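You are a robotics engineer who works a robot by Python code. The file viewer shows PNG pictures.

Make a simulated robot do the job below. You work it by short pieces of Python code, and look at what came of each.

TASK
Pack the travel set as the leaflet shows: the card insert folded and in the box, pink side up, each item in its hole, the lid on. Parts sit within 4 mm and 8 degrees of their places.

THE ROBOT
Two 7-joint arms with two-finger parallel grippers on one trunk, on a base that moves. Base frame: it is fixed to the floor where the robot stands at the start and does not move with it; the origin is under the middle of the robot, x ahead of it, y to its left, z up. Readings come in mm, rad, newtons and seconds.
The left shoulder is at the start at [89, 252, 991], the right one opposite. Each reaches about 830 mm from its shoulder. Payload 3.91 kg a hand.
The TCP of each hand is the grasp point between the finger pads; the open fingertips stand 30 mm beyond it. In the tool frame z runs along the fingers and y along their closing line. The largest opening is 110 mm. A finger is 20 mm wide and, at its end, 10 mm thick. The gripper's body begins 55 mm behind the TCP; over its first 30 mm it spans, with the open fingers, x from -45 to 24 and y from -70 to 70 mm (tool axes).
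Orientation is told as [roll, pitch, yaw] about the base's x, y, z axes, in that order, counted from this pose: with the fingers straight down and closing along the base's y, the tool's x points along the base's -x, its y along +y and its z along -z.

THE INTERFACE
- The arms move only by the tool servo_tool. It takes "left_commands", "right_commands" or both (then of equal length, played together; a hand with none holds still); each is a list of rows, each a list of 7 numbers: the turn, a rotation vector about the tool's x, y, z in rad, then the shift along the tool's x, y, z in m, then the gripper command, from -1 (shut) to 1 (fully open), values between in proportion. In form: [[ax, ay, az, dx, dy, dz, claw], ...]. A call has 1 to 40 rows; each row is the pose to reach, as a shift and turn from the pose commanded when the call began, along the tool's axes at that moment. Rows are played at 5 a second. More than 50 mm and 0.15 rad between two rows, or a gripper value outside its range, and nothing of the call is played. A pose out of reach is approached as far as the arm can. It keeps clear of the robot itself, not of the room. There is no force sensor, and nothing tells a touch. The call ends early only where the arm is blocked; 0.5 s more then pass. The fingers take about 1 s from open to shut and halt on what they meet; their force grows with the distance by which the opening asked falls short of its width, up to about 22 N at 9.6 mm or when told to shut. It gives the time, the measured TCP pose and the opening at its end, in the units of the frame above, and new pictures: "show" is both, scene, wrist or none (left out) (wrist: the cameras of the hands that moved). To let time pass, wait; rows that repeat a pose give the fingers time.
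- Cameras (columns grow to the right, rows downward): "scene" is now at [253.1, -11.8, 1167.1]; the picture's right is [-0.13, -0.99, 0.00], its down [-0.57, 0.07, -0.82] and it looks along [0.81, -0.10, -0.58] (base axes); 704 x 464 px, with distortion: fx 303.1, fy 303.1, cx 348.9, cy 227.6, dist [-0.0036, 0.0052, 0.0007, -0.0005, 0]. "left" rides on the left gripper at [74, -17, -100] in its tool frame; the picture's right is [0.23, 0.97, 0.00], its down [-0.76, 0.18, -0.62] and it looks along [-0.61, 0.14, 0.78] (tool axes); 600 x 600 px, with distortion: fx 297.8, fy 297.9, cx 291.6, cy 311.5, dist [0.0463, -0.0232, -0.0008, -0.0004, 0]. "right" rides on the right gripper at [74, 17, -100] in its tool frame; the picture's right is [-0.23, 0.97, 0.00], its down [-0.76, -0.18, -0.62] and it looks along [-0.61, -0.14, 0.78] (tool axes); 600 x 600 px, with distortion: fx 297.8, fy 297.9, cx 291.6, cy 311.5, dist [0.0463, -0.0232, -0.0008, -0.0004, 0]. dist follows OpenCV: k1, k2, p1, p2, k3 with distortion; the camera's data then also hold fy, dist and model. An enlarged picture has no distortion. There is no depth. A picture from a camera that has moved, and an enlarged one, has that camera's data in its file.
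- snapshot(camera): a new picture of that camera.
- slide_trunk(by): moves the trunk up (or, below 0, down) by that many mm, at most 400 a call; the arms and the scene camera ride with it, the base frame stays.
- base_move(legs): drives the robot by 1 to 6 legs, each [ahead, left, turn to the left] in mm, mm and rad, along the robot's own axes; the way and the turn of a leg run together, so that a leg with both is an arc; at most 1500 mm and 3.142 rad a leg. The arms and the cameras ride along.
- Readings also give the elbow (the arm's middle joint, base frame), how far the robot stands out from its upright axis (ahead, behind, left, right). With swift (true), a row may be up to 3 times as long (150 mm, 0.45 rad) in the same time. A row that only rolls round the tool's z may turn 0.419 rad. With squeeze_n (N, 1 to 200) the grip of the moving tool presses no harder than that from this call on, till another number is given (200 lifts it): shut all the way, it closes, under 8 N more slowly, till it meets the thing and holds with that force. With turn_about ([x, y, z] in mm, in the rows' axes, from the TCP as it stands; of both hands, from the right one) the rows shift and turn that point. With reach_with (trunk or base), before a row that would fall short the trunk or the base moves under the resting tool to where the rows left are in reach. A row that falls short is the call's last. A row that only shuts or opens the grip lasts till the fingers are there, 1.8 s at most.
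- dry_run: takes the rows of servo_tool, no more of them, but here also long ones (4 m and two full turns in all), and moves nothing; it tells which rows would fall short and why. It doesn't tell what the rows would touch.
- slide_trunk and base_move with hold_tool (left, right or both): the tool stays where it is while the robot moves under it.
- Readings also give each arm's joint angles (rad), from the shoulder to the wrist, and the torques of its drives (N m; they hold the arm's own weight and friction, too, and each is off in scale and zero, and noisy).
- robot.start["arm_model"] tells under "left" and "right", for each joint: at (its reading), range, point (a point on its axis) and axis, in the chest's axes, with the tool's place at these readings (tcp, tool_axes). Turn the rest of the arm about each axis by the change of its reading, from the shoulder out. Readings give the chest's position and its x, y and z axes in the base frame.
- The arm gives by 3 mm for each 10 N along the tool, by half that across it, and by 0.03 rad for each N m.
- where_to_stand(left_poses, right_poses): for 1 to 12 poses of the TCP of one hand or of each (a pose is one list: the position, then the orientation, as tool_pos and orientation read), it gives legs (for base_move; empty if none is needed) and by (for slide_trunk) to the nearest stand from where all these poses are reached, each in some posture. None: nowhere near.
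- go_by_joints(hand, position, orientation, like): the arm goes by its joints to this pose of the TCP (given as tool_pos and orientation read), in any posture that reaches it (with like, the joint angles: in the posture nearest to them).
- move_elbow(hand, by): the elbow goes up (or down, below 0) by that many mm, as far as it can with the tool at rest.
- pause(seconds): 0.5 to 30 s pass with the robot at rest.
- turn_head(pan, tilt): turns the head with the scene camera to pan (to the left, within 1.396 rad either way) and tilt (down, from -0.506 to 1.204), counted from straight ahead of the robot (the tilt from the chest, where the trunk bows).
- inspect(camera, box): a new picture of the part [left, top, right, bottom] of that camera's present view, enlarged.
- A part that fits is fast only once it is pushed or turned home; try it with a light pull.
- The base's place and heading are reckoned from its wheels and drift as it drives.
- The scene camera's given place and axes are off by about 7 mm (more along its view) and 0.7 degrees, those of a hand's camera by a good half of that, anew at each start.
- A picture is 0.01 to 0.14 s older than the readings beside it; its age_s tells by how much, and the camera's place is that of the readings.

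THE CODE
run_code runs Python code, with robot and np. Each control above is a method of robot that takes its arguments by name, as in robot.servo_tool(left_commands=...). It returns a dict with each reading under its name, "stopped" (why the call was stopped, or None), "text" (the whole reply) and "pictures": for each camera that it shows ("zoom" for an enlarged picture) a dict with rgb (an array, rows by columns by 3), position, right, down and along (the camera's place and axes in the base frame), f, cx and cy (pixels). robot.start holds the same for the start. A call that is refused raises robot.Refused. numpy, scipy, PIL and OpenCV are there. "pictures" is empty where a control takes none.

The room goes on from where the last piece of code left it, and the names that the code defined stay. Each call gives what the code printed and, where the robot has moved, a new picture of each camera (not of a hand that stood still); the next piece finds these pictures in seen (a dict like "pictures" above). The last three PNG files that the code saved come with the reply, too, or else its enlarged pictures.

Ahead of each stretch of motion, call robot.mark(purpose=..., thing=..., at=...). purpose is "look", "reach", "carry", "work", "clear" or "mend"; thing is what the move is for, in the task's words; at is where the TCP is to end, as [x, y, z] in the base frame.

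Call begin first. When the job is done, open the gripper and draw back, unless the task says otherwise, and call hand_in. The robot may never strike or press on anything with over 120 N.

Request:
begin()

```text
The code runs in /workdir/runs/start0.
t: 0.0
left_tool_pos: [498.4, -1.9, 1068.7]
left_orientation: [-0.001, 0.0, 0.0]
left_width: 109.8
left_joint angles: [2.571, 0.096, -1.241, 1.274, -1.297, 2.011, -1.841]
left_joint torques: [19.82, 2.37, 7.24, -1.13, -0.14, -0.13, -0.35]
left_elbow: [398.5, 252.2, 1122.0]
right_tool_pos: [354.4, -349.3, 1123.4]
right_orientation: [0.0, -0.003, -0.001]
right_width: 109.9
right_joint angles: [0.665, 2.238, 0.592, 1.871, 2.426, -1.834, 0.621]
right_joint torques: [6.23, 12.66, 3.33, -5.06, -0.09, -0.15, -0.12]
right_elbow: [109.1, -503.0, 1212.6]
trunk travel left (down, up): [-250.0, 264.0]
robot x, y, heading: [0.2, 1.3, -0.004]
stands out: [544.0, 321.0, 330.0, 584.0]
chest position: [73.0, -1.4, 1003.2]
chest axes: [[0.8068, 0.0, -0.5908], [0.0, 1.0, 0.0], [0.5908, 0.0, 0.8068]]
head pan, tilt: [-0.126, 0.614]
at 0 s; pictures: scene, right, left
```

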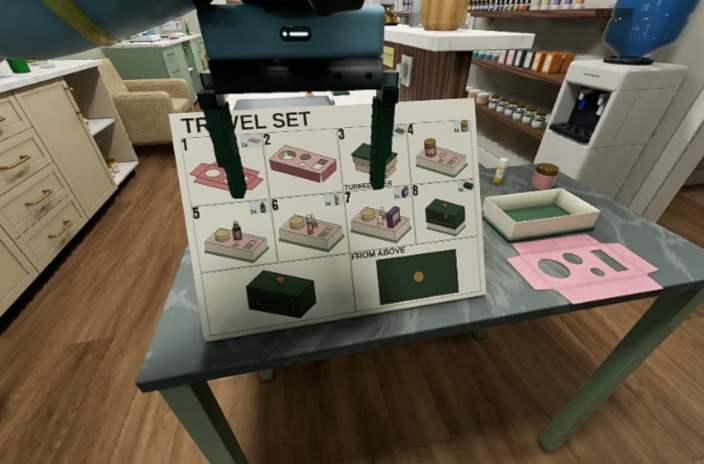

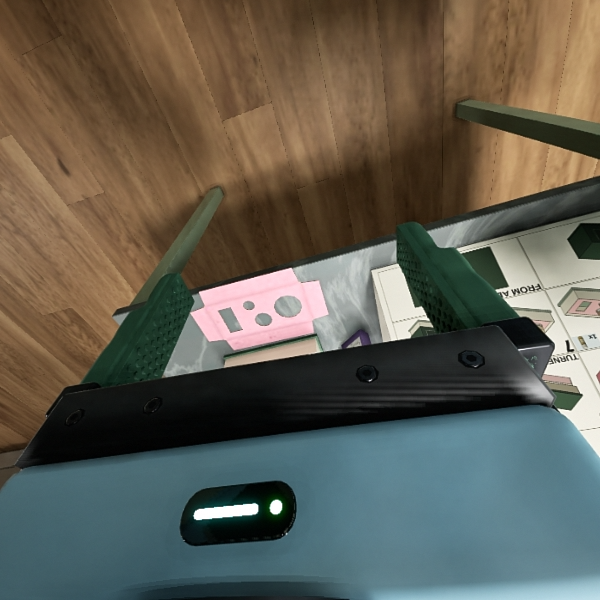

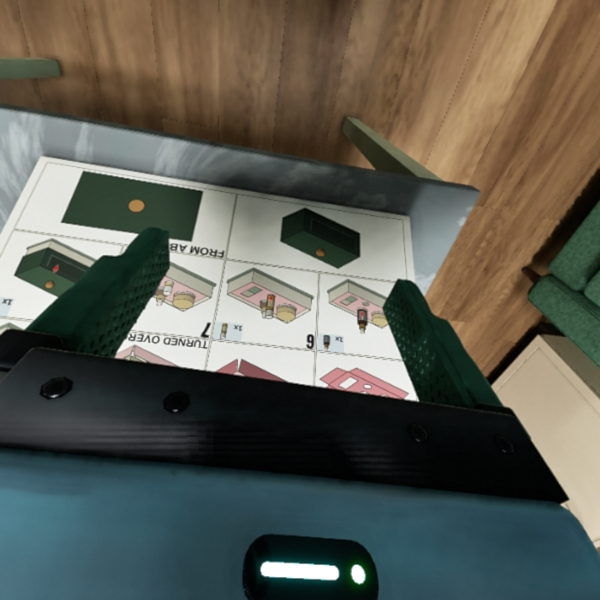

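```python
print(robot.start.keys())
print(robot.start['text'] if 'text' in robot.start else '')
print(robot.start['arm_model'])
from PIL import Image
def zoom(cam, box, name=None):
    r = robot.inspect(camera=cam, box=box)
    p = r['pictures']['zoom']
    if name: Image.fromarray(p['rgb']).save(name)
    return p
z1=zoom('scene',[165,95,335,235],'a.png')
z2=zoom('scene',[325,90,495,230],'b.png')
z3=zoom('scene',[470,150,690,320],'c.png')
print(z1['rgb'].shape, {k:v for k,v in z1.items() if k!='rgb'})
```

```text
dict_keys(['stopped', 'text', 't', 'left_tool_pos', 'left_orientation', 'left_width', 'left_joint angles', 'left_joint torques', 'left_elbow', 'right_tool_pos', 'right_orientation', 'right_width', 'right_joint angles', 'right_joint torques', 'right_elbow', 'trunk travel left (down, up)', 'robot x, y, heading', 'stands out', 'chest position', 'chest axes', 'head pan, tilt', 'pictures', 'arm_model'])
t: 0.0
left_tool_pos: [498.4, -1.9, 1068.7]
left_orientation: [-0.001, 0.0, 0.0]
left_width: 109.8
left_joint angles: [2.571, 0.096, -1.241, 1.274, -1.297, 2.011, -1.841]
left_joint torques: [19.82, 2.37, 7.24, -1.13, -0.14, -0.13, -0.35]
left_elbow: [398.5, 252.2, 1122.0]
right_tool_pos: [354.4, -349.3, 1123.4]
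right_orientation: [0.0, -0.003, -0.001]
right_width: 109.9
right_joint angles: [0.665, 2.238, 0.592, 1.871, 2.426, -1.834, 0.621]
right_joint torques: [6.23, 12.66, 3.33, -5.06, -0.09, -0.15, -0.12]
right_elbow: [109.1, -503.0, 1212.6]
trunk travel left (down, up): [-250.0, 264.0]
robot x, y, heading: [0.2, 1.3, -0.004]
stands out: [544.0, 321.0, 330.0, 584.0]
chest position: [73.0, -1.4, 1003.2]
chest axes: [[0.8068, 0.0, -0.5908], [0.0, 1.0, 0.0], [0.5908, 0.0, 0.8068]]
head pan, tilt: [-0.126, 0.614]
{'left': {'at': [2.57157, 0.09669, -1.2411, 1.27392, -1.29643, 2.00992, -1.8408], 'range': [[-1.15192, 2.96706], [-0.40143, 2.56563], [-2.56563, 2.56563], [0.03491, 2.51327], [-2.86234, 2.86234], [-2.00713, 2.00713], [-3.00197, 3.00197]], 'point': [[20.0, 182.0, 0.0], [20.0, 252.0, 0.0], [73.6, 261.6, 83.7], [192.1, 255.9, 286.4], [203.9, 181.2, 356.0], [192.1, -1.1, 457.5], [224.6, -1.1, 413.1]], 'axis': [[0.0, -1.0, 0.0], [-0.8419, 0.0, 0.5397], [-0.5371, -0.0965, -0.838], [0.8134, -0.3222, -0.4843], [0.0564, 0.8723, -0.4857], [0.7777, 0.2668, 0.5693], [-0.5907, 0.0001, 0.8069]], 'slides': [False, False, False, False, False, False, False], 'tcp': [304.3, -1.1, 304.2], 'tool_axes': [[-0.8069, 0.0, -0.5907], [0.0, 1.0, -0.0001], [0.5907, -0.0001, -0.8069]]}, 'right': {'at': [0.66497, 2.23804, 0.59184, 1.87117, 2.42531, -1.83469, 0.62116], 'range': [[-1.15192, 2.96706], [-0.40143, 2.56563], [-2.56563, 2.56563], [0.03491, 2.51327], [-2.86234, 2.86234], [-2.00713, 2.00713], [-3.00197, 3.00197]], 'point': [[20.0, -182.0, 0.0], [20.0, -252.0, 0.0], [-18.1, -330.4, 48.6], [-95.6, -503.1, 187.8], [-56.1, -467.3, 275.6], [43.8, -349.8, 416.5], [76.4, -349.8, 372.2]], 'axis': [[0.0, -1.0, 0.0], [-0.7869, 0.0, -0.6171], [-0.3818, -0.7856, 0.4869], [-0.8413, 0.5135, 0.1687], [0.4785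, 0.5622, 0.6746], [0.4695, -0.813, 0.3446], [0.5916, -0.0001, -0.8063]], 'slides': [False, False, False, False, False, False, False], 'tcp': [156.2, -349.8, 263.4], 'tool_axes': [[-0.8063, -0.0004, -0.5916], [-0.0002, 1.0, -0.0003], [0.5916, -0.0001, -0.8063]]}}
(461, 704, 3) {'position': array([ 253.1,  -11.8, 1167.1]), 'right': array([-0.1252, -0.9921,  0.    ]), 'down': array([-0.5719,  0.0722, -0.8171]), 'along': array([ 0.8107, -0.1023, -0.5765]), 'f': 995.9, 'cx': 676.8, 'cy': 436.3, 'age_s': 0.095}
at 0 s; pictures: a.png, b.png, c.png
```

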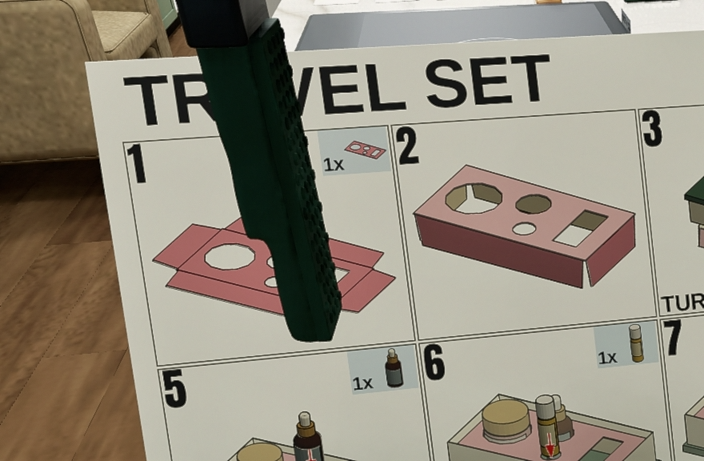

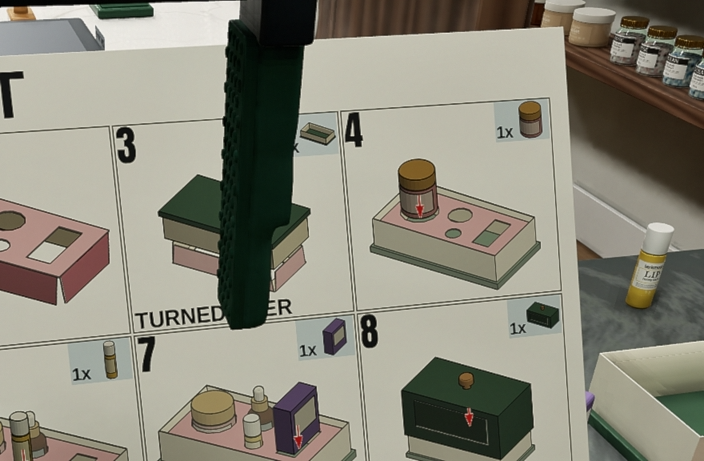

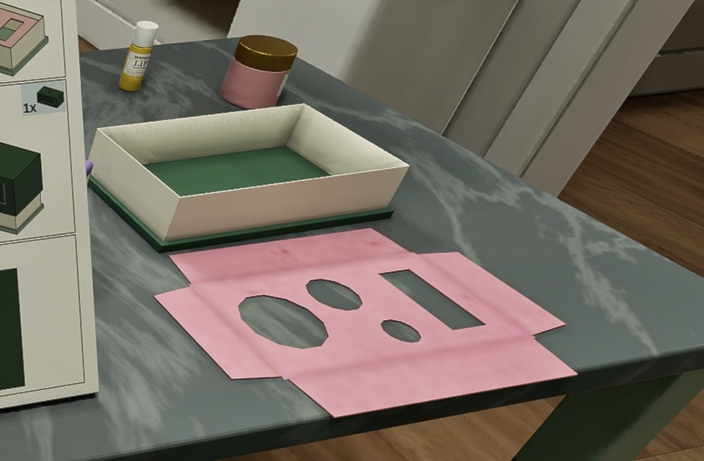

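```python
z1=zoom('scene',[325,120,420,195],'a.png')
z2=zoom('scene',[185,185,355,275],'b.png')
z3=zoom('scene',[340,175,490,260],'c.png')
```

```text
at 0 s; pictures: a.png, b.png, c.png
```

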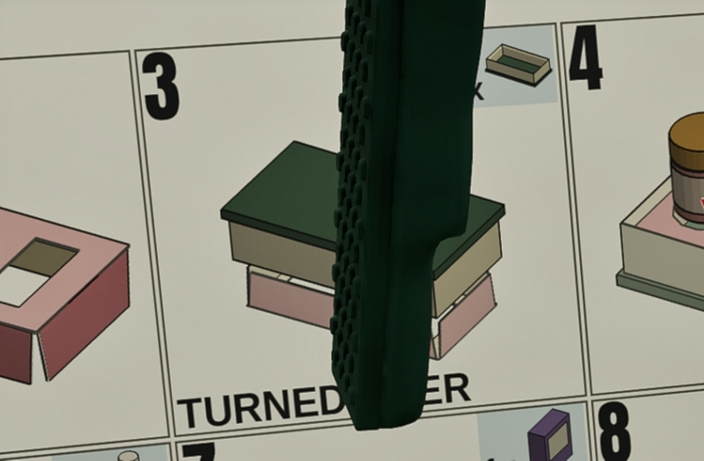

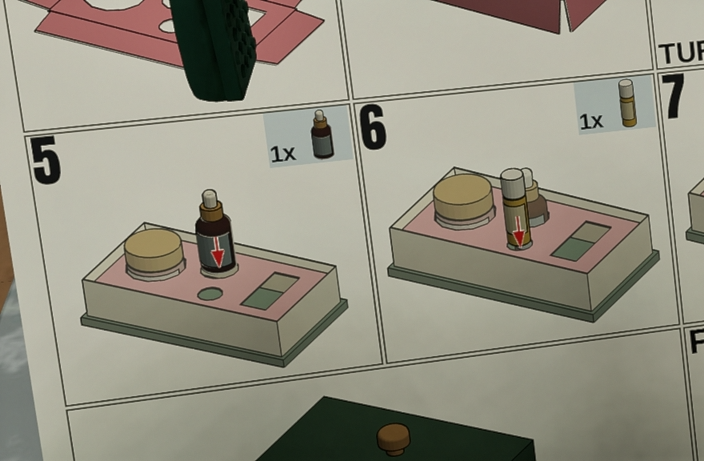

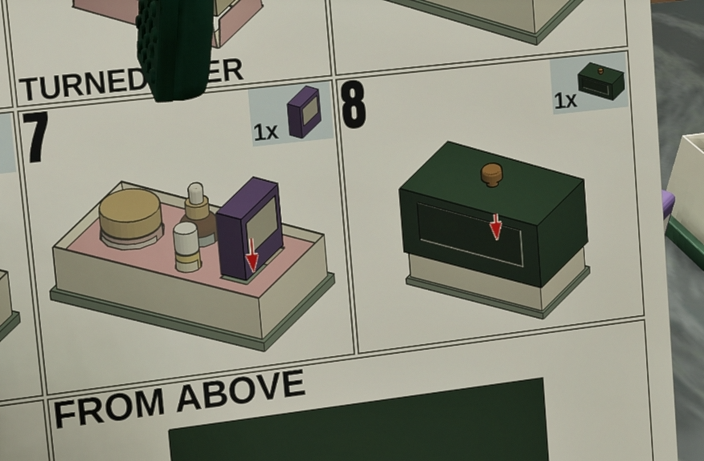

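```python
z1=zoom('scene',[190,240,490,345],'a.png')
z2=zoom('right',[170,240,400,400],'b.png')
z3=zoom('left',[100,230,430,420],'c.png')
```

```text
at 0 s; pictures: a.png, b.png, c.png
```

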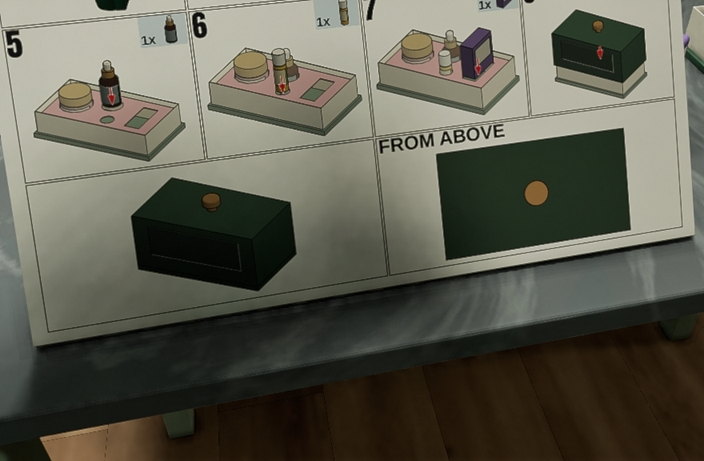

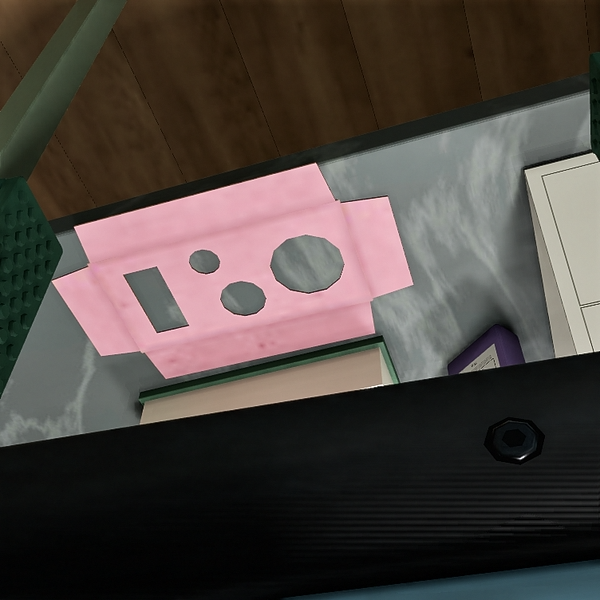

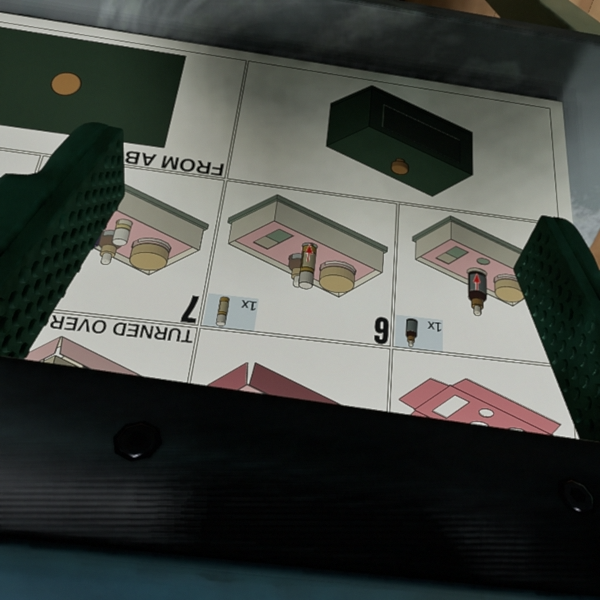

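```python
import cv2
from scipy.spatial.transform import Rotation as Rot
np.set_printoptions(precision=3, suppress=True)
def ray(p,u,v):
    x=(u-p['cx'])/p['f']; y=(v-p['cy'])/p.get('fy',p['f'])
    if 'dist' in p and p['dist'] is not None:
        K=np.array([[p['f'],0,p['cx']],[0,p.get('fy',p['f']),p['cy']],[0,0,1]])
        x,y=cv2.undistortPoints(np.array([[[u,v]]],float),K,np.array(p['dist'],float))[0,0]
    d=np.array(p['right'])*x+np.array(p['down'])*y+np.array(p['along'])
    return np.array(p['position'],float), d/np.linalg.norm(d)
def onz(p,u,v,z):
    o,d=ray(p,u,v); return o+d*(z-o[2])/d[2]
def tri(*obs):
    A=np.zeros((3,3));b=np.zeros(3);rs=[]
    for p,u,v in obs:
        o,d=ray(p,u,v);M=np.eye(3)-np.outer(d,d);A+=M;b+=M@o;rs.append((o,M))
    X=np.linalg.solve(A,b)
    return X,[round(float(np.linalg.norm(M@(X-o))),1) for o,M in rs]
def proj(p,X):
    X=np.atleast_2d(np.array(X,float))-np.array(p['position'])
    c=np.stack([X@np.array(p['right']),X@np.array(p['down']),X@np.array(p['along'])],1)
    K=np.array([[p['f'],0,p['cx']],[0,p.get('fy',p['f']),p['cy']],[0,0,1]])
    d=np.array(p['dist'],float) if p.get('dist') is not None else np.zeros(5)
    return cv2.projectPoints(c,np.zeros(3),np.zeros(3),K,d)[0][:,0,:]
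zs=zoom('scene',[470,150,690,320]); zr=zoom('right',[170,240,400,400])
pairs={'near L':((335,416),(317,163)),'near R':((577,374),(75,226)),'left near':((232,378),(388,196)),'left far':((155,295),(413,285)),'right near':((566,324),(52,281)),'right far':((457,252),(101,355)),'far R':((371,228),(165,378))}
for k,(a,b) in pairs.items():
    print(k,tri((zs,*a),(zr,*b)))
print({k:v for k,v in robot.start['pictures']['right'].items() if k!='rgb'})
```

```text
near L (array([ 518.424, -388.145,  808.696]), [1.3, 1.3])
near R (array([ 527.292, -549.365,  811.163]), [0.9, 0.9])
left near (array([ 553.112, -350.21 ,  807.095]), [0.9, 0.9])
left far (array([ 628.518, -345.861,  807.01 ]), [0.8, 0.8])
right near (array([ 565.628, -583.086,  811.527]), [0.9, 0.9])
right far (array([ 641.079, -579.532,  809.638]), [0.0, 0.0])
far R (array([ 675.736, -542.501,  808.629]), [0.1, 0.1])
{'position': array([ 283.3, -333.4, 1223.8]), 'right': array([0.227, 0.974, 0.001]), 'down': array([ 0.76 , -0.177,  0.625]), 'along': array([ 0.609, -0.141, -0.781]), 'f': 297.8, 'cx': 291.6, 'cy': 311.5, 'fy': 297.9, 'dist': array([ 0.046, -0.023, -0.001, -0.   ,  0.   ]), 'model': 'radial', 'age_s': 0.08}
at 0 s; pictures: 011_zoom.png, 012_zoom.png
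```

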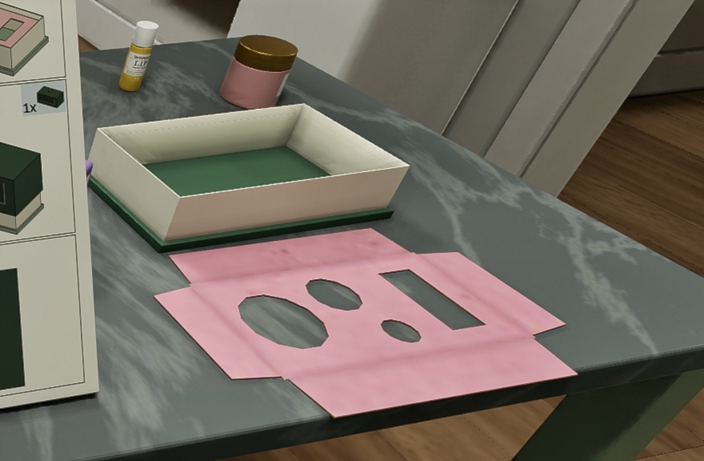

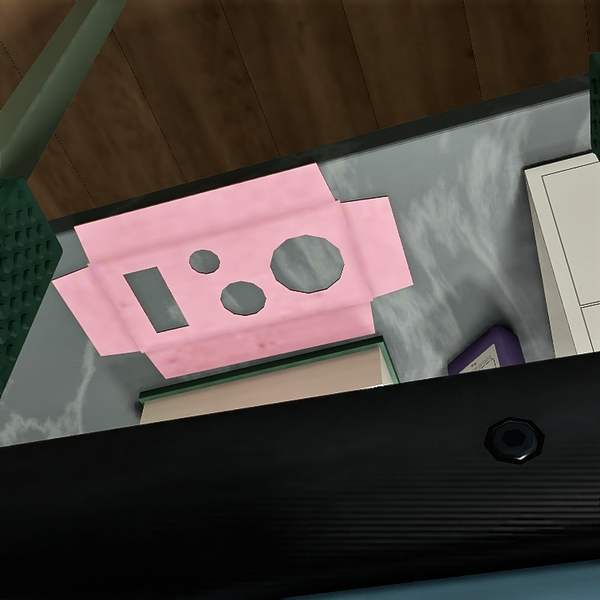

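```python
S0=robot.start['pictures']['scene']; R0=robot.start['pictures']['right']; L0=robot.start['pictures']['left']
ZT=808
for n,uv in {'tbl nearL':(136,383),'tbl near mid':(490,316),'tbl near R':(703,278),'tbl farR':(540,163),'leaf bl':(204,341),'leaf br':(486,295)}.items(): print(n,onz(S0,*uv,ZT))
print('tbl corner from right',onz(R0,113,315,ZT), onz(R0,395,239,ZT))
for n,uv in {'edge1':(0,440),'edge2':(704,345),'edge3':(350,410),'box base nl':(163,251),'box base nr':(392,217),'box base fl':(88,182),'lip':(130,88),'jar':(250,100),'redge':(704,275),'redge2':(330,77)}.items(): print(n,onz(zs,*uv,ZT))
for h in (845,850,855):
    print(h,[onz(zs,*uv,h) for uv in [(180,197),(410,165),(303,103),(98,128)]])
# leaflet top
for x in (640,680,720):
    for uv in [(169,113),(474,98)]:
        o,d=ray(S0,*uv); print(x,o+d*(x-o[0])/d[0])
for uv in [(0,20),(0,150),(0,0),(100,0),(0,300),(300,0)]: print('floor',uv,onz(R0,*uv,0))
print('legs', onz(R0,220,190,0), onz(R0,458,110,0), onz(S0,545,447,0))
```

```text
tbl nearL [471.968 215.712 808.   ]
tbl near mid [ 511.175 -251.355  808.   ]
tbl near R [ 541.361 -640.812  808.   ]
tbl farR [1016.162 -677.036  808.   ]
leaf bl [520.536 150.511 808.   ]
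leaf br [ 549.996 -265.406  808.   ]
tbl corner from right [ 543.067 -719.859  808.   ] [ 507.926 -227.463  808.   ]
edge1 [ 524.877 -195.628  808.   ]
edge2 [ 540.241 -654.617  808.   ]
edge3 [ 520.298 -399.991  808.   ]
box base nl [ 670.025 -376.151  808.   ]
box base nr [ 687.315 -569.726  808.   ]
box base fl [ 761.304 -366.392  808.   ]
lip [ 912.686 -486.09   808.   ]
jar [ 875.25  -584.835  808.   ]
redge [ 598.828 -728.009  808.   ]
redge2 [ 910.475 -694.385  808.   ]
845 [array([ 682.834, -384.302,  845.   ]), array([ 700.86 , -577.002,  845.   ]), array([ 800.611, -566.312,  845.   ]), array([ 782.063, -375.433,  845.   ])]
850 [array([ 676.164, -378.52 ,  850.   ]), array([ 693.909, -568.229,  850.   ]), array([ 792.112, -557.705,  850.   ]), array([ 773.852, -369.788,  850.   ])]
855 [array([ 669.493, -372.737,  855.   ]), array([ 686.959, -559.455,  855.   ]), array([ 783.613, -549.097,  855.   ]), array([ 765.641, -364.143,  855.   ])]
640 [ 640.     149.496 1073.271]
640 [ 640.    -221.267 1079.875]
680 [ 680.     166.172 1063.57 ]
680 [ 680.    -242.923 1070.857]
720 [ 720.     182.848 1053.87 ]
720 [ 720.    -264.579 1061.839]
floor (0, 20) [  -24.792 -1140.452     0.   ]
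floor (0, 150) [  272.142 -1410.287     0.   ]
floor (0, 0) [  -64.199 -1108.971     0.   ]
floor (100, 0) [  14.181 -826.904    0.   ]
floor (0, 300) [  836.326 -1954.278     0.   ]
floor (300, 0) [ 144.847 -275.578    0.   ]
legs [ 576.62  -690.278    0.   ] [519.001 188.302   0.   ] [ 570.083 -703.653    0.   ]
at 0 s; pictures: none, as the robot has not moved
```

```python
robot.mark(purpose="reach", thing="card insert", at=[520,-440,1069])
r=robot.base_move(legs=[[35,-470,0.079]])
print(r['text'])
S1=r['pictures']['scene']
```

```text
t: 4.6
left_tool_pos: [553.2, -439.4, 1067.8]
left_orientation: [-0.001, 0.001, 0.074]
left_width: 109.8
left_joint angles: [2.571, 0.096, -1.241, 1.274, -1.297, 2.011, -1.841]
left_joint torques: [18.98, 2.45, 6.89, -1.93, -0.05, -0.15, -0.3]
left_elbow: [434.2, -188.6, 1121.7]
right_tool_pos: [435.1, -798.4, 1122.7]
right_orientation: [0.001, 0.0, 0.075]
right_width: 109.9
right_joint angles: [0.665, 2.238, 0.592, 1.871, 2.426, -1.834, 0.621]
right_joint torques: [6.27, 13.15, 3.45, -4.92, -0.06, -0.15, -0.13]
right_elbow: [199.6, -968.3, 1212.4]
trunk travel left (down, up): [-250.0, 264.0]
robot x, y, heading: [55.5, -474.8, 0.075]
stands out: [544.0, 321.0, 329.0, 585.0]
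chest position: [128.1, -470.7, 1003.4]
chest axes: [[0.8044, 0.0608, -0.5909], [-0.0748, 0.9972, 0.0006], [0.5893, 0.0437, 0.8067]]
head pan, tilt: [-0.126, 0.614]
at 5 s; pictures: scene, right, left
```

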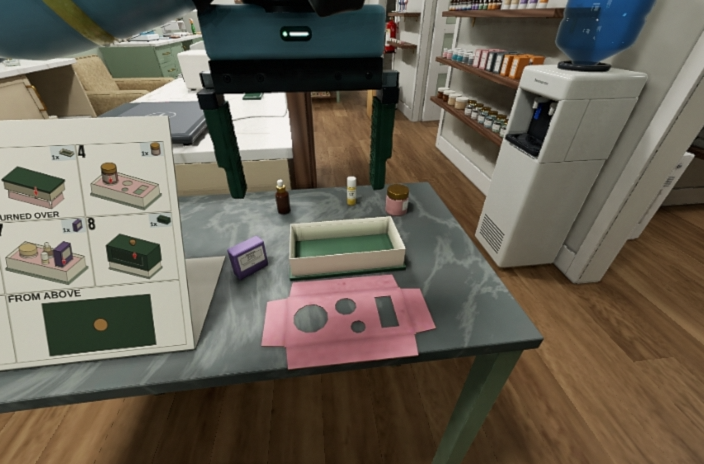

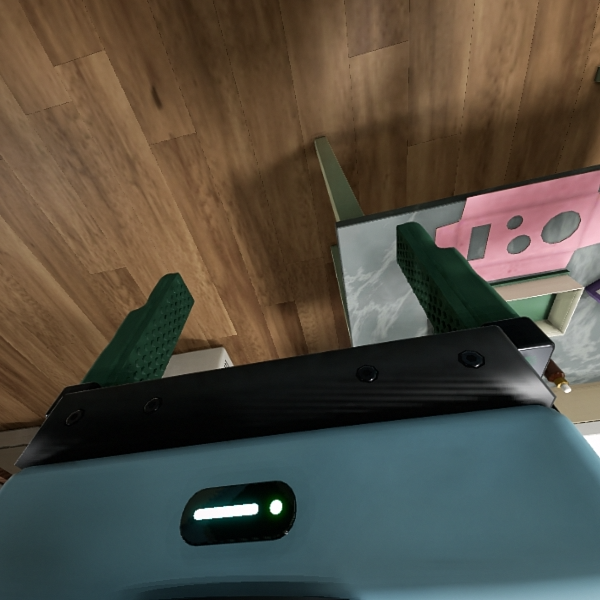

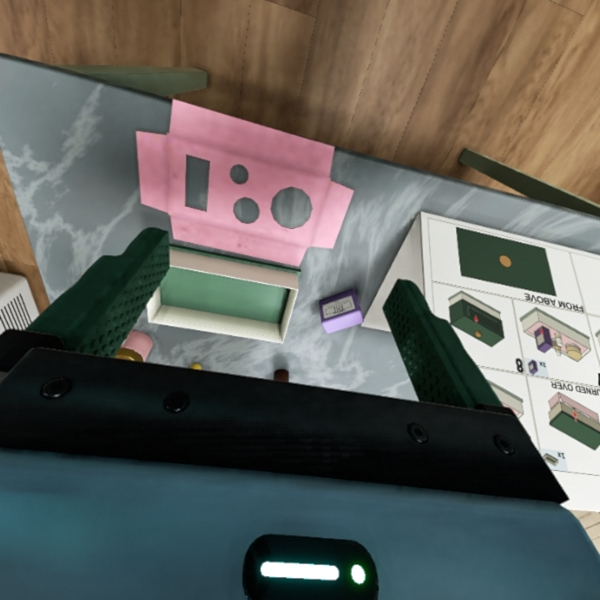

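```python
S1=seen['scene'];L1=seen['left'];R1=seen['right']
a1=zoom('scene',[215,165,445,300],'a.png')
a2=zoom('scene',[250,255,450,385],'b.png')
a3=zoom('left',[120,80,380,380],'c.png')
```

```text
at 5 s; pictures: a.png, b.png, c.png
```

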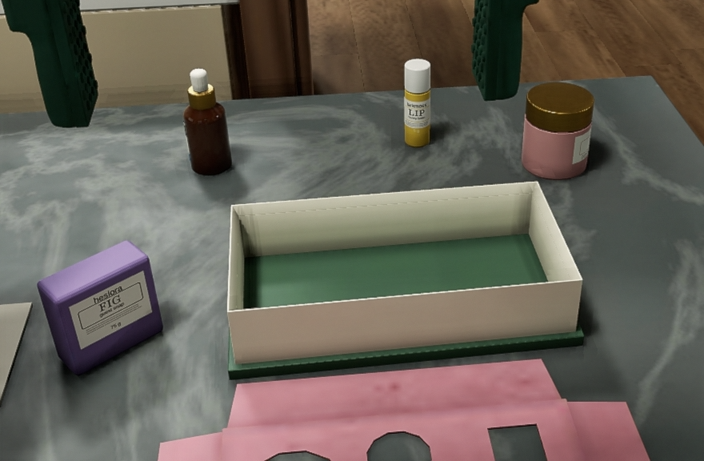

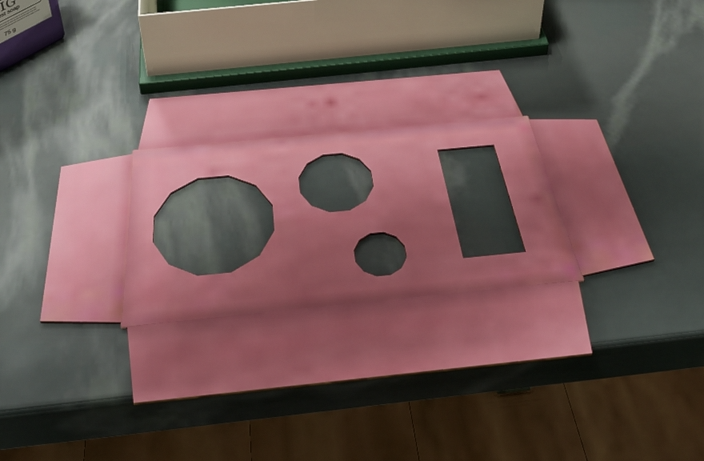

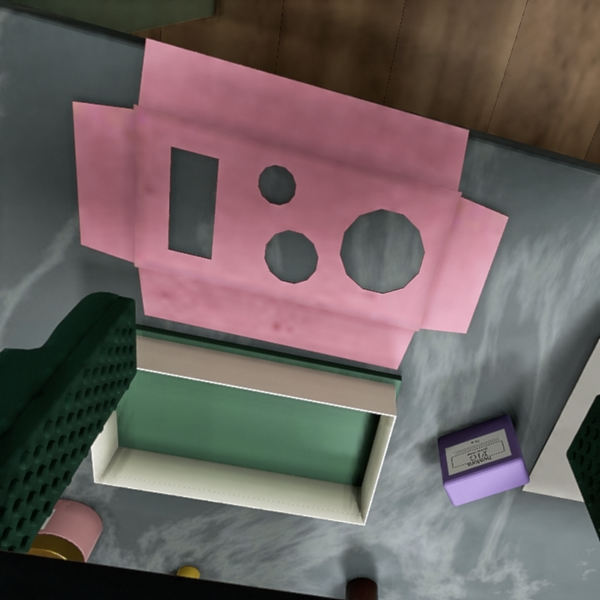

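```python
a4=zoom('scene',[0,135,110,225],'a.png')
a5=zoom('scene',[120,160,300,350],'b.png')
a6=zoom('right',[420,160,600,340],'c.png')
```

```text
at 5 s; pictures: a.png, b.png, c.png
```

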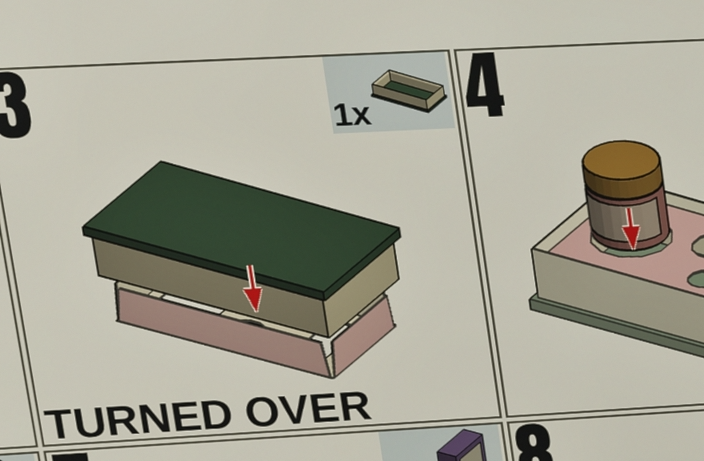

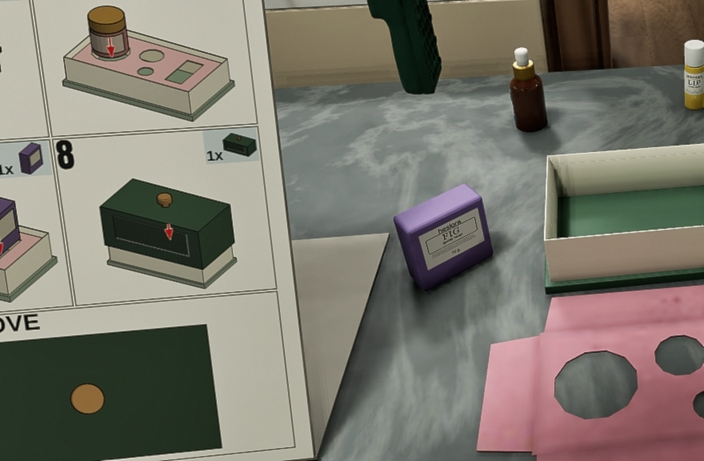

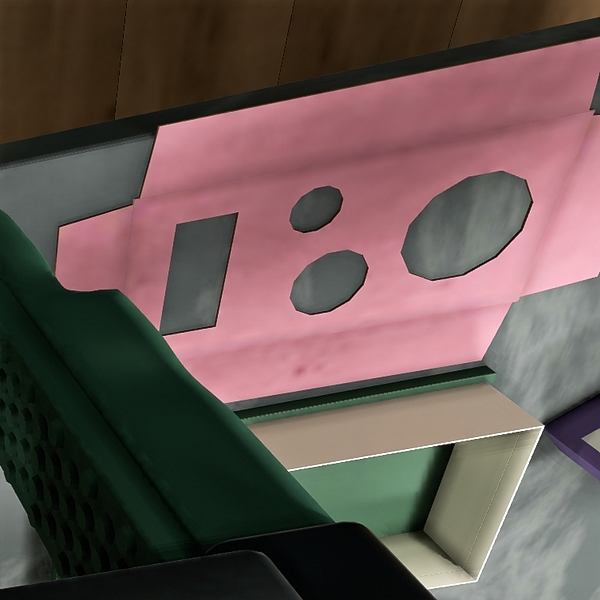

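```python
obs={
'nL':[(a2,134,402),(a3,469,129),(zs,335,416),(zr,317,163)],
'nR':[(a2,591,352),(a3,146,38),(a6,158,126),(zs,577,374),(zr,75,226)],
'Ln':[(a2,41,321),(a3,508,217),(zs,232,378),(zr,388,196)],
'Lf':[(a2,62,167),(a3,467,333),(zs,155,295),(zr,413,285)],
'Rn':[(a2,653,259),(a3,73,101),(a6,59,226),(zs,566,324),(zr,52,281)],
'Rf':[(a2,597,120),(a3,81,244),(zs,457,252),(zr,101,355)],
'fR':[(a2,500,70),(a3,145,315),(zs,371,228),(zr,165,378)],
'fL':[(a2,149,99),(a3,401,369),(a6,483,360),(zs,168,255)],
'r_nl':[(a2,464,257),(a3,219,159),(a6,238,212)],
'r_nr':[(a2,525,251),(a3,171,147),(a6,177,225)],
'r_fl':[(a2,438,150),(a3,212,259),(a6,216,327)],
'r_fr':[(a2,494,145),(a3,169,249),(a6,162,335)],
'b_nl':[(a1,227,311),(a3,395,415),(a6,543,426),(zs,180,197)],
'b_fl':[(a1,231,205),(a3,365,524),(a6,476,582),(zs,98,128)],
'b_fr':[(a1,538,182),(a3,95,483),(zs,303,103)],
'b_nr':[(a1,582,280),(zs,410,165)],
}
for k,o in obs.items():
    now=[x for x in o if x[0] is not zs and x[0] is not zr]
    print(k, tri(*now) if len(now)>1 else None, tri(*o))
```

```text
nL (array([ 531.143, -397.031,  786.516]), [2.4, 2.4]) (array([ 527.295, -396.652,  795.725]), [4.5, 2.7, 4.0, 6.9])
nR (array([ 537.839, -569.146,  795.814]), [2.9, 3.3, 2.2]) (array([ 538.19 , -567.224,  794.894]), [4.8, 2.8, 1.6, 3.8, 8.4])
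Ln (array([ 568.842, -355.383,  784.113]), [2.4, 2.4]) (array([ 562.922, -356.847,  795.059]), [4.2, 3.6, 4.0, 6.3])
Lf (array([ 648.262, -350.275,  784.877]), [2.8, 2.8]) (array([ 639.942, -352.063,  795.953]), [4.4, 3.7, 3.6, 6.1])
Rn (array([ 576.961, -603.963,  796.661]), [2.9, 3.8, 2.8]) (array([ 577.648, -602.119,  795.597]), [5.0, 3.3, 2.5, 3.5, 8.3])
Rf (array([ 666.014, -605.824,  781.903]), [1.7, 1.7]) (array([ 657.364, -598.806,  793.547]), [4.9, 2.6, 3.7, 8.4])
fR (array([ 704.444, -564.549,  780.344]), [2.0, 2.0]) (array([ 692.621, -558.699,  793.889]), [4.7, 3.3, 3.8, 7.8])
fL (array([ 681.514, -386.977,  793.445]), [3.6, 4.0, 2.3]) (array([ 679.414, -388.315,  796.064]), [2.9, 5.0, 2.1, 1.0])
r_nl (array([ 582.716, -526.618,  795.604]), [3.3, 3.7, 2.5]) (array([ 582.716, -526.618,  795.604]), [3.3, 3.7, 2.5])
r_nr (array([ 584.235, -552.387,  796.29 ]), [3.2, 3.7, 2.4]) (array([ 584.235, -552.387,  796.29 ]), [3.2, 3.7, 2.4])
r_fl (array([ 640.613, -522.772,  796.002]), [3.4, 4.0, 2.6]) (array([ 640.613, -522.772,  796.002]), [3.4, 4.0, 2.6])
r_fr (array([ 640.741, -548.219,  797.741]), [3.5, 4.6, 3.2]) (array([ 640.741, -548.219,  797.741]), [3.5, 4.6, 3.2])
b_nl (array([ 690.543, -387.496,  838.682]), [1.9, 3.3, 2.9]) (array([ 688.808, -388.563,  840.613]), [1.4, 3.9, 2.7, 0.7])
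b_fl (array([ 790.596, -378.927,  839.221]), [2.1, 3.7, 3.1]) (array([ 789.006, -379.725,  840.633]), [1.7, 4.1, 3.0, 0.5])
b_fr (array([ 832.268, -580.482,  821.331]), [1.7, 1.7]) (array([ 810.774, -575.145,  838.835]), [3.0, 3.7, 1.2])
b_nr None (array([ 705.973, -584.324,  840.147]), [1.0, 1.0])
at 5 s; pictures: none, as the robot has not moved
```

```python
from scipy.ndimage import map_coordinates, gaussian_filter
from scipy.optimize import least_squares
def pink(p):
    im=p['rgb'].astype(float); return gaussian_filter(im[...,0]-im[...,1]+0.15*im[...,0],0.8)
def gray(p): return gaussian_filter(p['rgb'].astype(float).mean(2),0.8)
def edge_line(F,p,q,w=4,t0=0.12,t1=0.88,n=25,sign=0):
    p=np.array(p,float);q=np.array(q,float);d=(q-p)/np.linalg.norm(q-p);nn=np.array([-d[1],d[0]])
    s=np.arange(-w,w+.01,0.25);pts=[]
    for t in np.linspace(t0,t1,n):
        c=p+(q-p)*t;P=c+s[:,None]*nn
        if P.min()<1 or P[:,0].max()>F.shape[1]-2 or P[:,1].max()>F.shape[0]-2: continue
        v=map_coordinates(F,[P[:,1],P[:,0]],order=3,prefilter=False);g=np.gradient(v)
        g=np.abs(g) if sign==0 else np.maximum(g*sign,0)
        i=np.argmax(g);m=(np.abs(s-s[i])<=1.5)&(g>0.5*g[i])
        if g[i]<=0: continue
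        pts.append(c+nn*(g[m]@s[m])/g[m].sum())
    pts=np.array(pts,np.float32)
    vx,vy,x0,y0=cv2.fitLine(pts,cv2.DIST_HUBER,0.5,0.01,0.01).ravel()
    return np.array([x0,y0],float),np.array([vx,vy],float)
def isect(l1,l2):
    t=np.linalg.solve(np.stack([l1[1],-l2[1]],1),l2[0]-l1[0]);return l1[0]+l1[1]*t[0]
def corner(F,c,a,b,w=4,t1=0.8):
    return isect(edge_line(F,c,a,w,0.06,t1),edge_line(F,c,b,w,0.06,t1))
# rough card model from the left hand camera
pts3={'nL':(469,129),'nR':(146,38),'nRi':(138,104),'nLi':(461,191),'Ln':(508,217),'Lf':(467,333),'Lni':(462,198),'Lfi':(421,330),'Rn':(73,101),'Rf':(81,244),'Rni':(133,109),'Rfi':(134,262),'fR':(145,315),'fL':(401,369),'fRi':(139,268),'fLi':(415,332),'r_nl':(219,159),'r_nr':(171,147),'r_fl':(212,259),'r_fr':(169,249)}
rough={k:onz(a3,*v,797)[:2] for k,v in pts3.items()}
nb={'nL':('nR','nLi'),'nR':('nL','nRi'),'Ln':('Lf','Lni'),'Lf':('Ln','Lfi'),'Rn':('Rf','Rni'),'Rf':('Rn','Rfi'),'fR':('fL','fRi'),'fL':('fR','fLi'),'r_nl':('r_nr','r_fl'),'r_nr':('r_nl','r_fr'),'r_fl':('r_nl','r_fr'),'r_fr':('r_fl','r_nr')}
def card_obs(p,init,model=None,skip=()):
    model=model or rough
    ks=list(init);H,_=cv2.findHomography(np.array([model[k][:2] for k in ks]),np.array([init[k] for k in ks],float))
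    uv={k:cv2.perspectiveTransform(np.array([[v[:2]]],float),H)[0,0] for k,v in model.items()}
    F=pink(p);out={}
    for k,(a,b) in nb.items():
        if k in skip: continue
        try:
            c=corner(F,uv[k],uv[a],uv[b],t1=0.8)
            if np.linalg.norm(c-uv[k])<5 and 0<c[0]<F.shape[1] and 0<c[1]<F.shape[0]: out[k]=c
        except Exception as e: pass
    return out
OBS=[] # (cam, epoch, pic, name, u, v, sigma px)
def add(cam,ep,p,d,sig=0.5):
    for k,(u,v) in d.items(): OBS.append((cam,ep,p,k,float(u),float(v),sig))
for cam,ep,p,skip in [('scene',1,a2,()),('left',1,a3,()),('right',1,a6,('nL','Ln','Lf','Rf','fR','r_fr')),('scene',0,zs,()),('right',0,zr,())]:
    init={k:(x[1],x[2]) for k,o in obs.items() for x in o if x[0] is p and k in rough}
    d=card_obs(p,init,skip=skip);add(cam,ep,p,d)
    print(cam,ep,{k:np.round(v,1).tolist() for k,v in d.items()})
for k,o in obs.items():
    if k.startswith('b_'):
        for p,u,v in o:
            cam='scene' if (p is a1 or p is zs) else 'left' if p is a3 else 'right'
            add(cam,0 if p is zs else 1,p,{k:(u,v)},1.0)
f1=zoom('scene',[190,120,310,205],'a.png'); f2=zoom('left',[100,210,200,310],'b.png'); f3=zoom('left',[360,260,460,360],'c.png')
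```

```text
scene 1 {'nL': [133.0, 402.9], 'nR': [592.1, 353.2], 'Ln': [39.3, 320.9], 'Lf': [60.5, 166.1], 'Rn': [654.1, 258.9], 'Rf': [596.3, 118.8], 'fR': [499.1, 69.4], 'fL': [148.9, 98.3], 'r_nl': [462.8, 257.5], 'r_nr': [525.2, 251.3], 'r_fl': [436.9, 149.4], 'r_fr': [493.2, 144.4]}
left 1 {'nL': [468.9, 129.8], 'nR': [145.5, 37.2], 'Ln': [508.5, 216.4], 'Lf': [465.8, 333.2], 'Rn': [71.8, 100.4], 'Rf': [80.3, 244.3], 'fR': [143.9, 314.3], 'fL': [397.2, 369.5], 'r_nl': [218.4, 158.4], 'r_nr': [170.8, 146.3], 'r_fl': [210.9, 259.0], 'r_fr': [167.8, 248.7]}
right 1 {'nR': [158.8, 125.4], 'Rn': [58.4, 226.9], 'fL': [480.9, 359.9], 'r_nl': [238.0, 211.8], 'r_nr': [176.0, 223.7], 'r_fl': [215.0, 326.2]}
scene 0 {'nL': [334.5, 417.2], 'nR': [578.8, 374.3], 'Ln': [231.2, 378.7], 'Lf': [152.5, 295.2], 'Rn': [566.3, 323.8], 'Rf': [457.1, 251.3], 'fR': [370.7, 227.4], 'fL': [167.6, 254.8], 'r_nl': [452.4, 329.6], 'r_nr': [485.5, 324.4], 'r_fl': [377.8, 273.3], 'r_fr': [408.5, 269.0]}
right 0 {'nL': [315.6, 161.9], 'nR': [72.9, 225.9], 'Ln': [387.5, 195.9], 'Lf': [413.3, 284.2], 'Rn': [50.6, 280.4], 'Rf': [100.5, 355.8], 'fR': [165.1, 378.7], 'fL': [375.0, 332.8], 'r_nl': [156.3, 266.1], 'r_nr': [122.7, 274.3], 'r_fl': [188.6, 325.2], 'r_fr': [156.8, 332.5]}
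at 5 s; pictures: a.png, b.png, c.png
```

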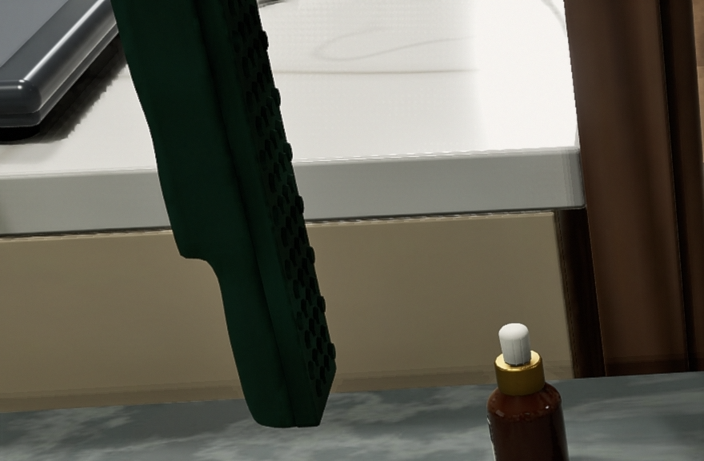

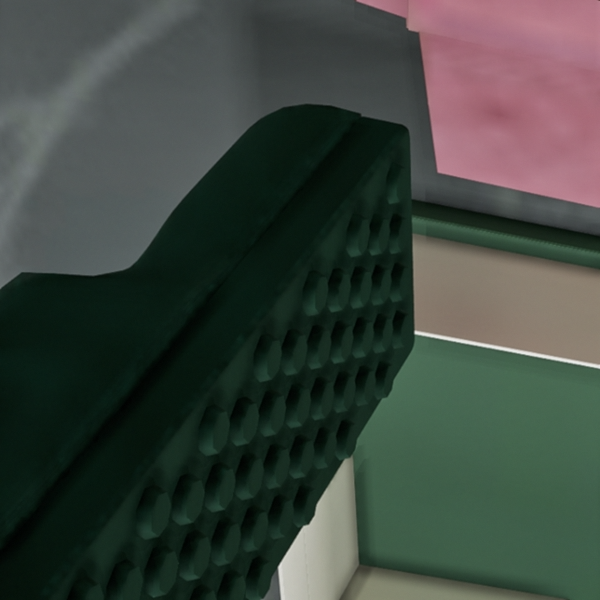

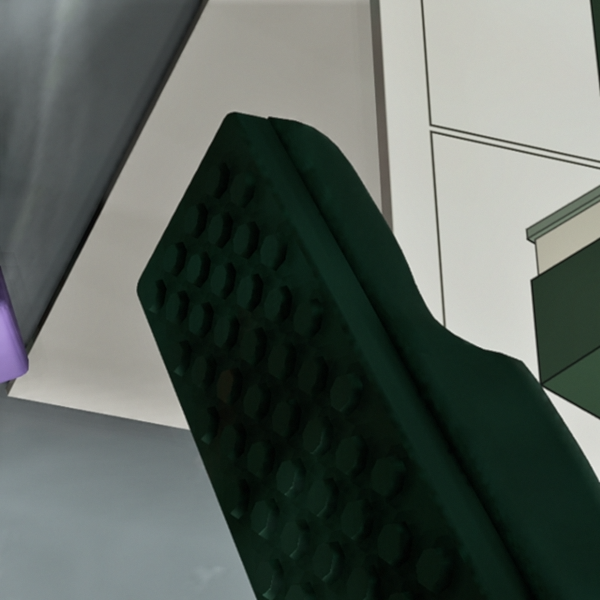

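```python
def gam(p,name,g=0.5):
    Image.fromarray((255*(p['rgb']/255.)**g).astype(np.uint8)).save(name)
f4=zoom('right',[125,255,225,355]); f5=zoom('right',[370,200,470,300]); f6=zoom('scene',[310,120,430,205])
gam(f4,'a.png');gam(f5,'b.png');gam(f6,'c.png')
RD=Rot.from_matrix(np.array([[-1,0,0],[0,1,0],[0,0,-1.]]))
def rpy2R(o): return (Rot.from_euler('xyz',o)*RD).as_matrix()
def R2rpy(M): return (Rot.from_matrix(M)*RD.inv()).as_euler('xyz')
def pose(r,h): return np.array(r[h+'_tool_pos'],float), rpy2R(r[h+'_orientation'])
r1=r
for h,ps in (('left',(f2,f3,f1,f6)),('right',(f4,f5))):
    P,M=pose(r1,h)
    for p in ps:
        print(h,[ (sx,sy,np.round(proj(p,P+M@np.array([10*sx,55*sy,30]))[0]).tolist()) for sx in (1,-1) for sy in (1,-1)])
```

```text
left [(1, 1, [1807.0, 345.0]), (1, -1, [449.0, 53.0]), (-1, 1, [1707.0, 534.0]), (-1, -1, [451.0, 287.0])]
left [(1, 1, [252.0, 48.0]), (1, -1, [-1098.0, -242.0]), (-1, 1, [152.0, 235.0]), (-1, -1, [-1097.0, -11.0])]
left [(1, 1, [289.0, 428.0]), (1, -1, [977.0, 386.0]), (-1, 1, [309.0, 369.0]), (-1, -1, [958.0, 332.0])]
left [(1, 1, [-361.0, 428.0]), (1, -1, [327.0, 386.0]), (-1, 1, [-340.0, 369.0]), (-1, -1, [308.0, 332.0])]
right [(1, 1, [1685.0, -203.0]), (1, -1, [317.0, 91.0]), (-1, 1, [1684.0, 31.0]), (-1, -1, [419.0, 280.0])]
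right [(1, 1, [223.0, 125.0]), (1, -1, [-1150.0, 419.0]), (-1, 1, [222.0, 359.0]), (-1, -1, [-1047.0, 609.0])]
at 5 s; pictures: a.png, b.png, c.png
```

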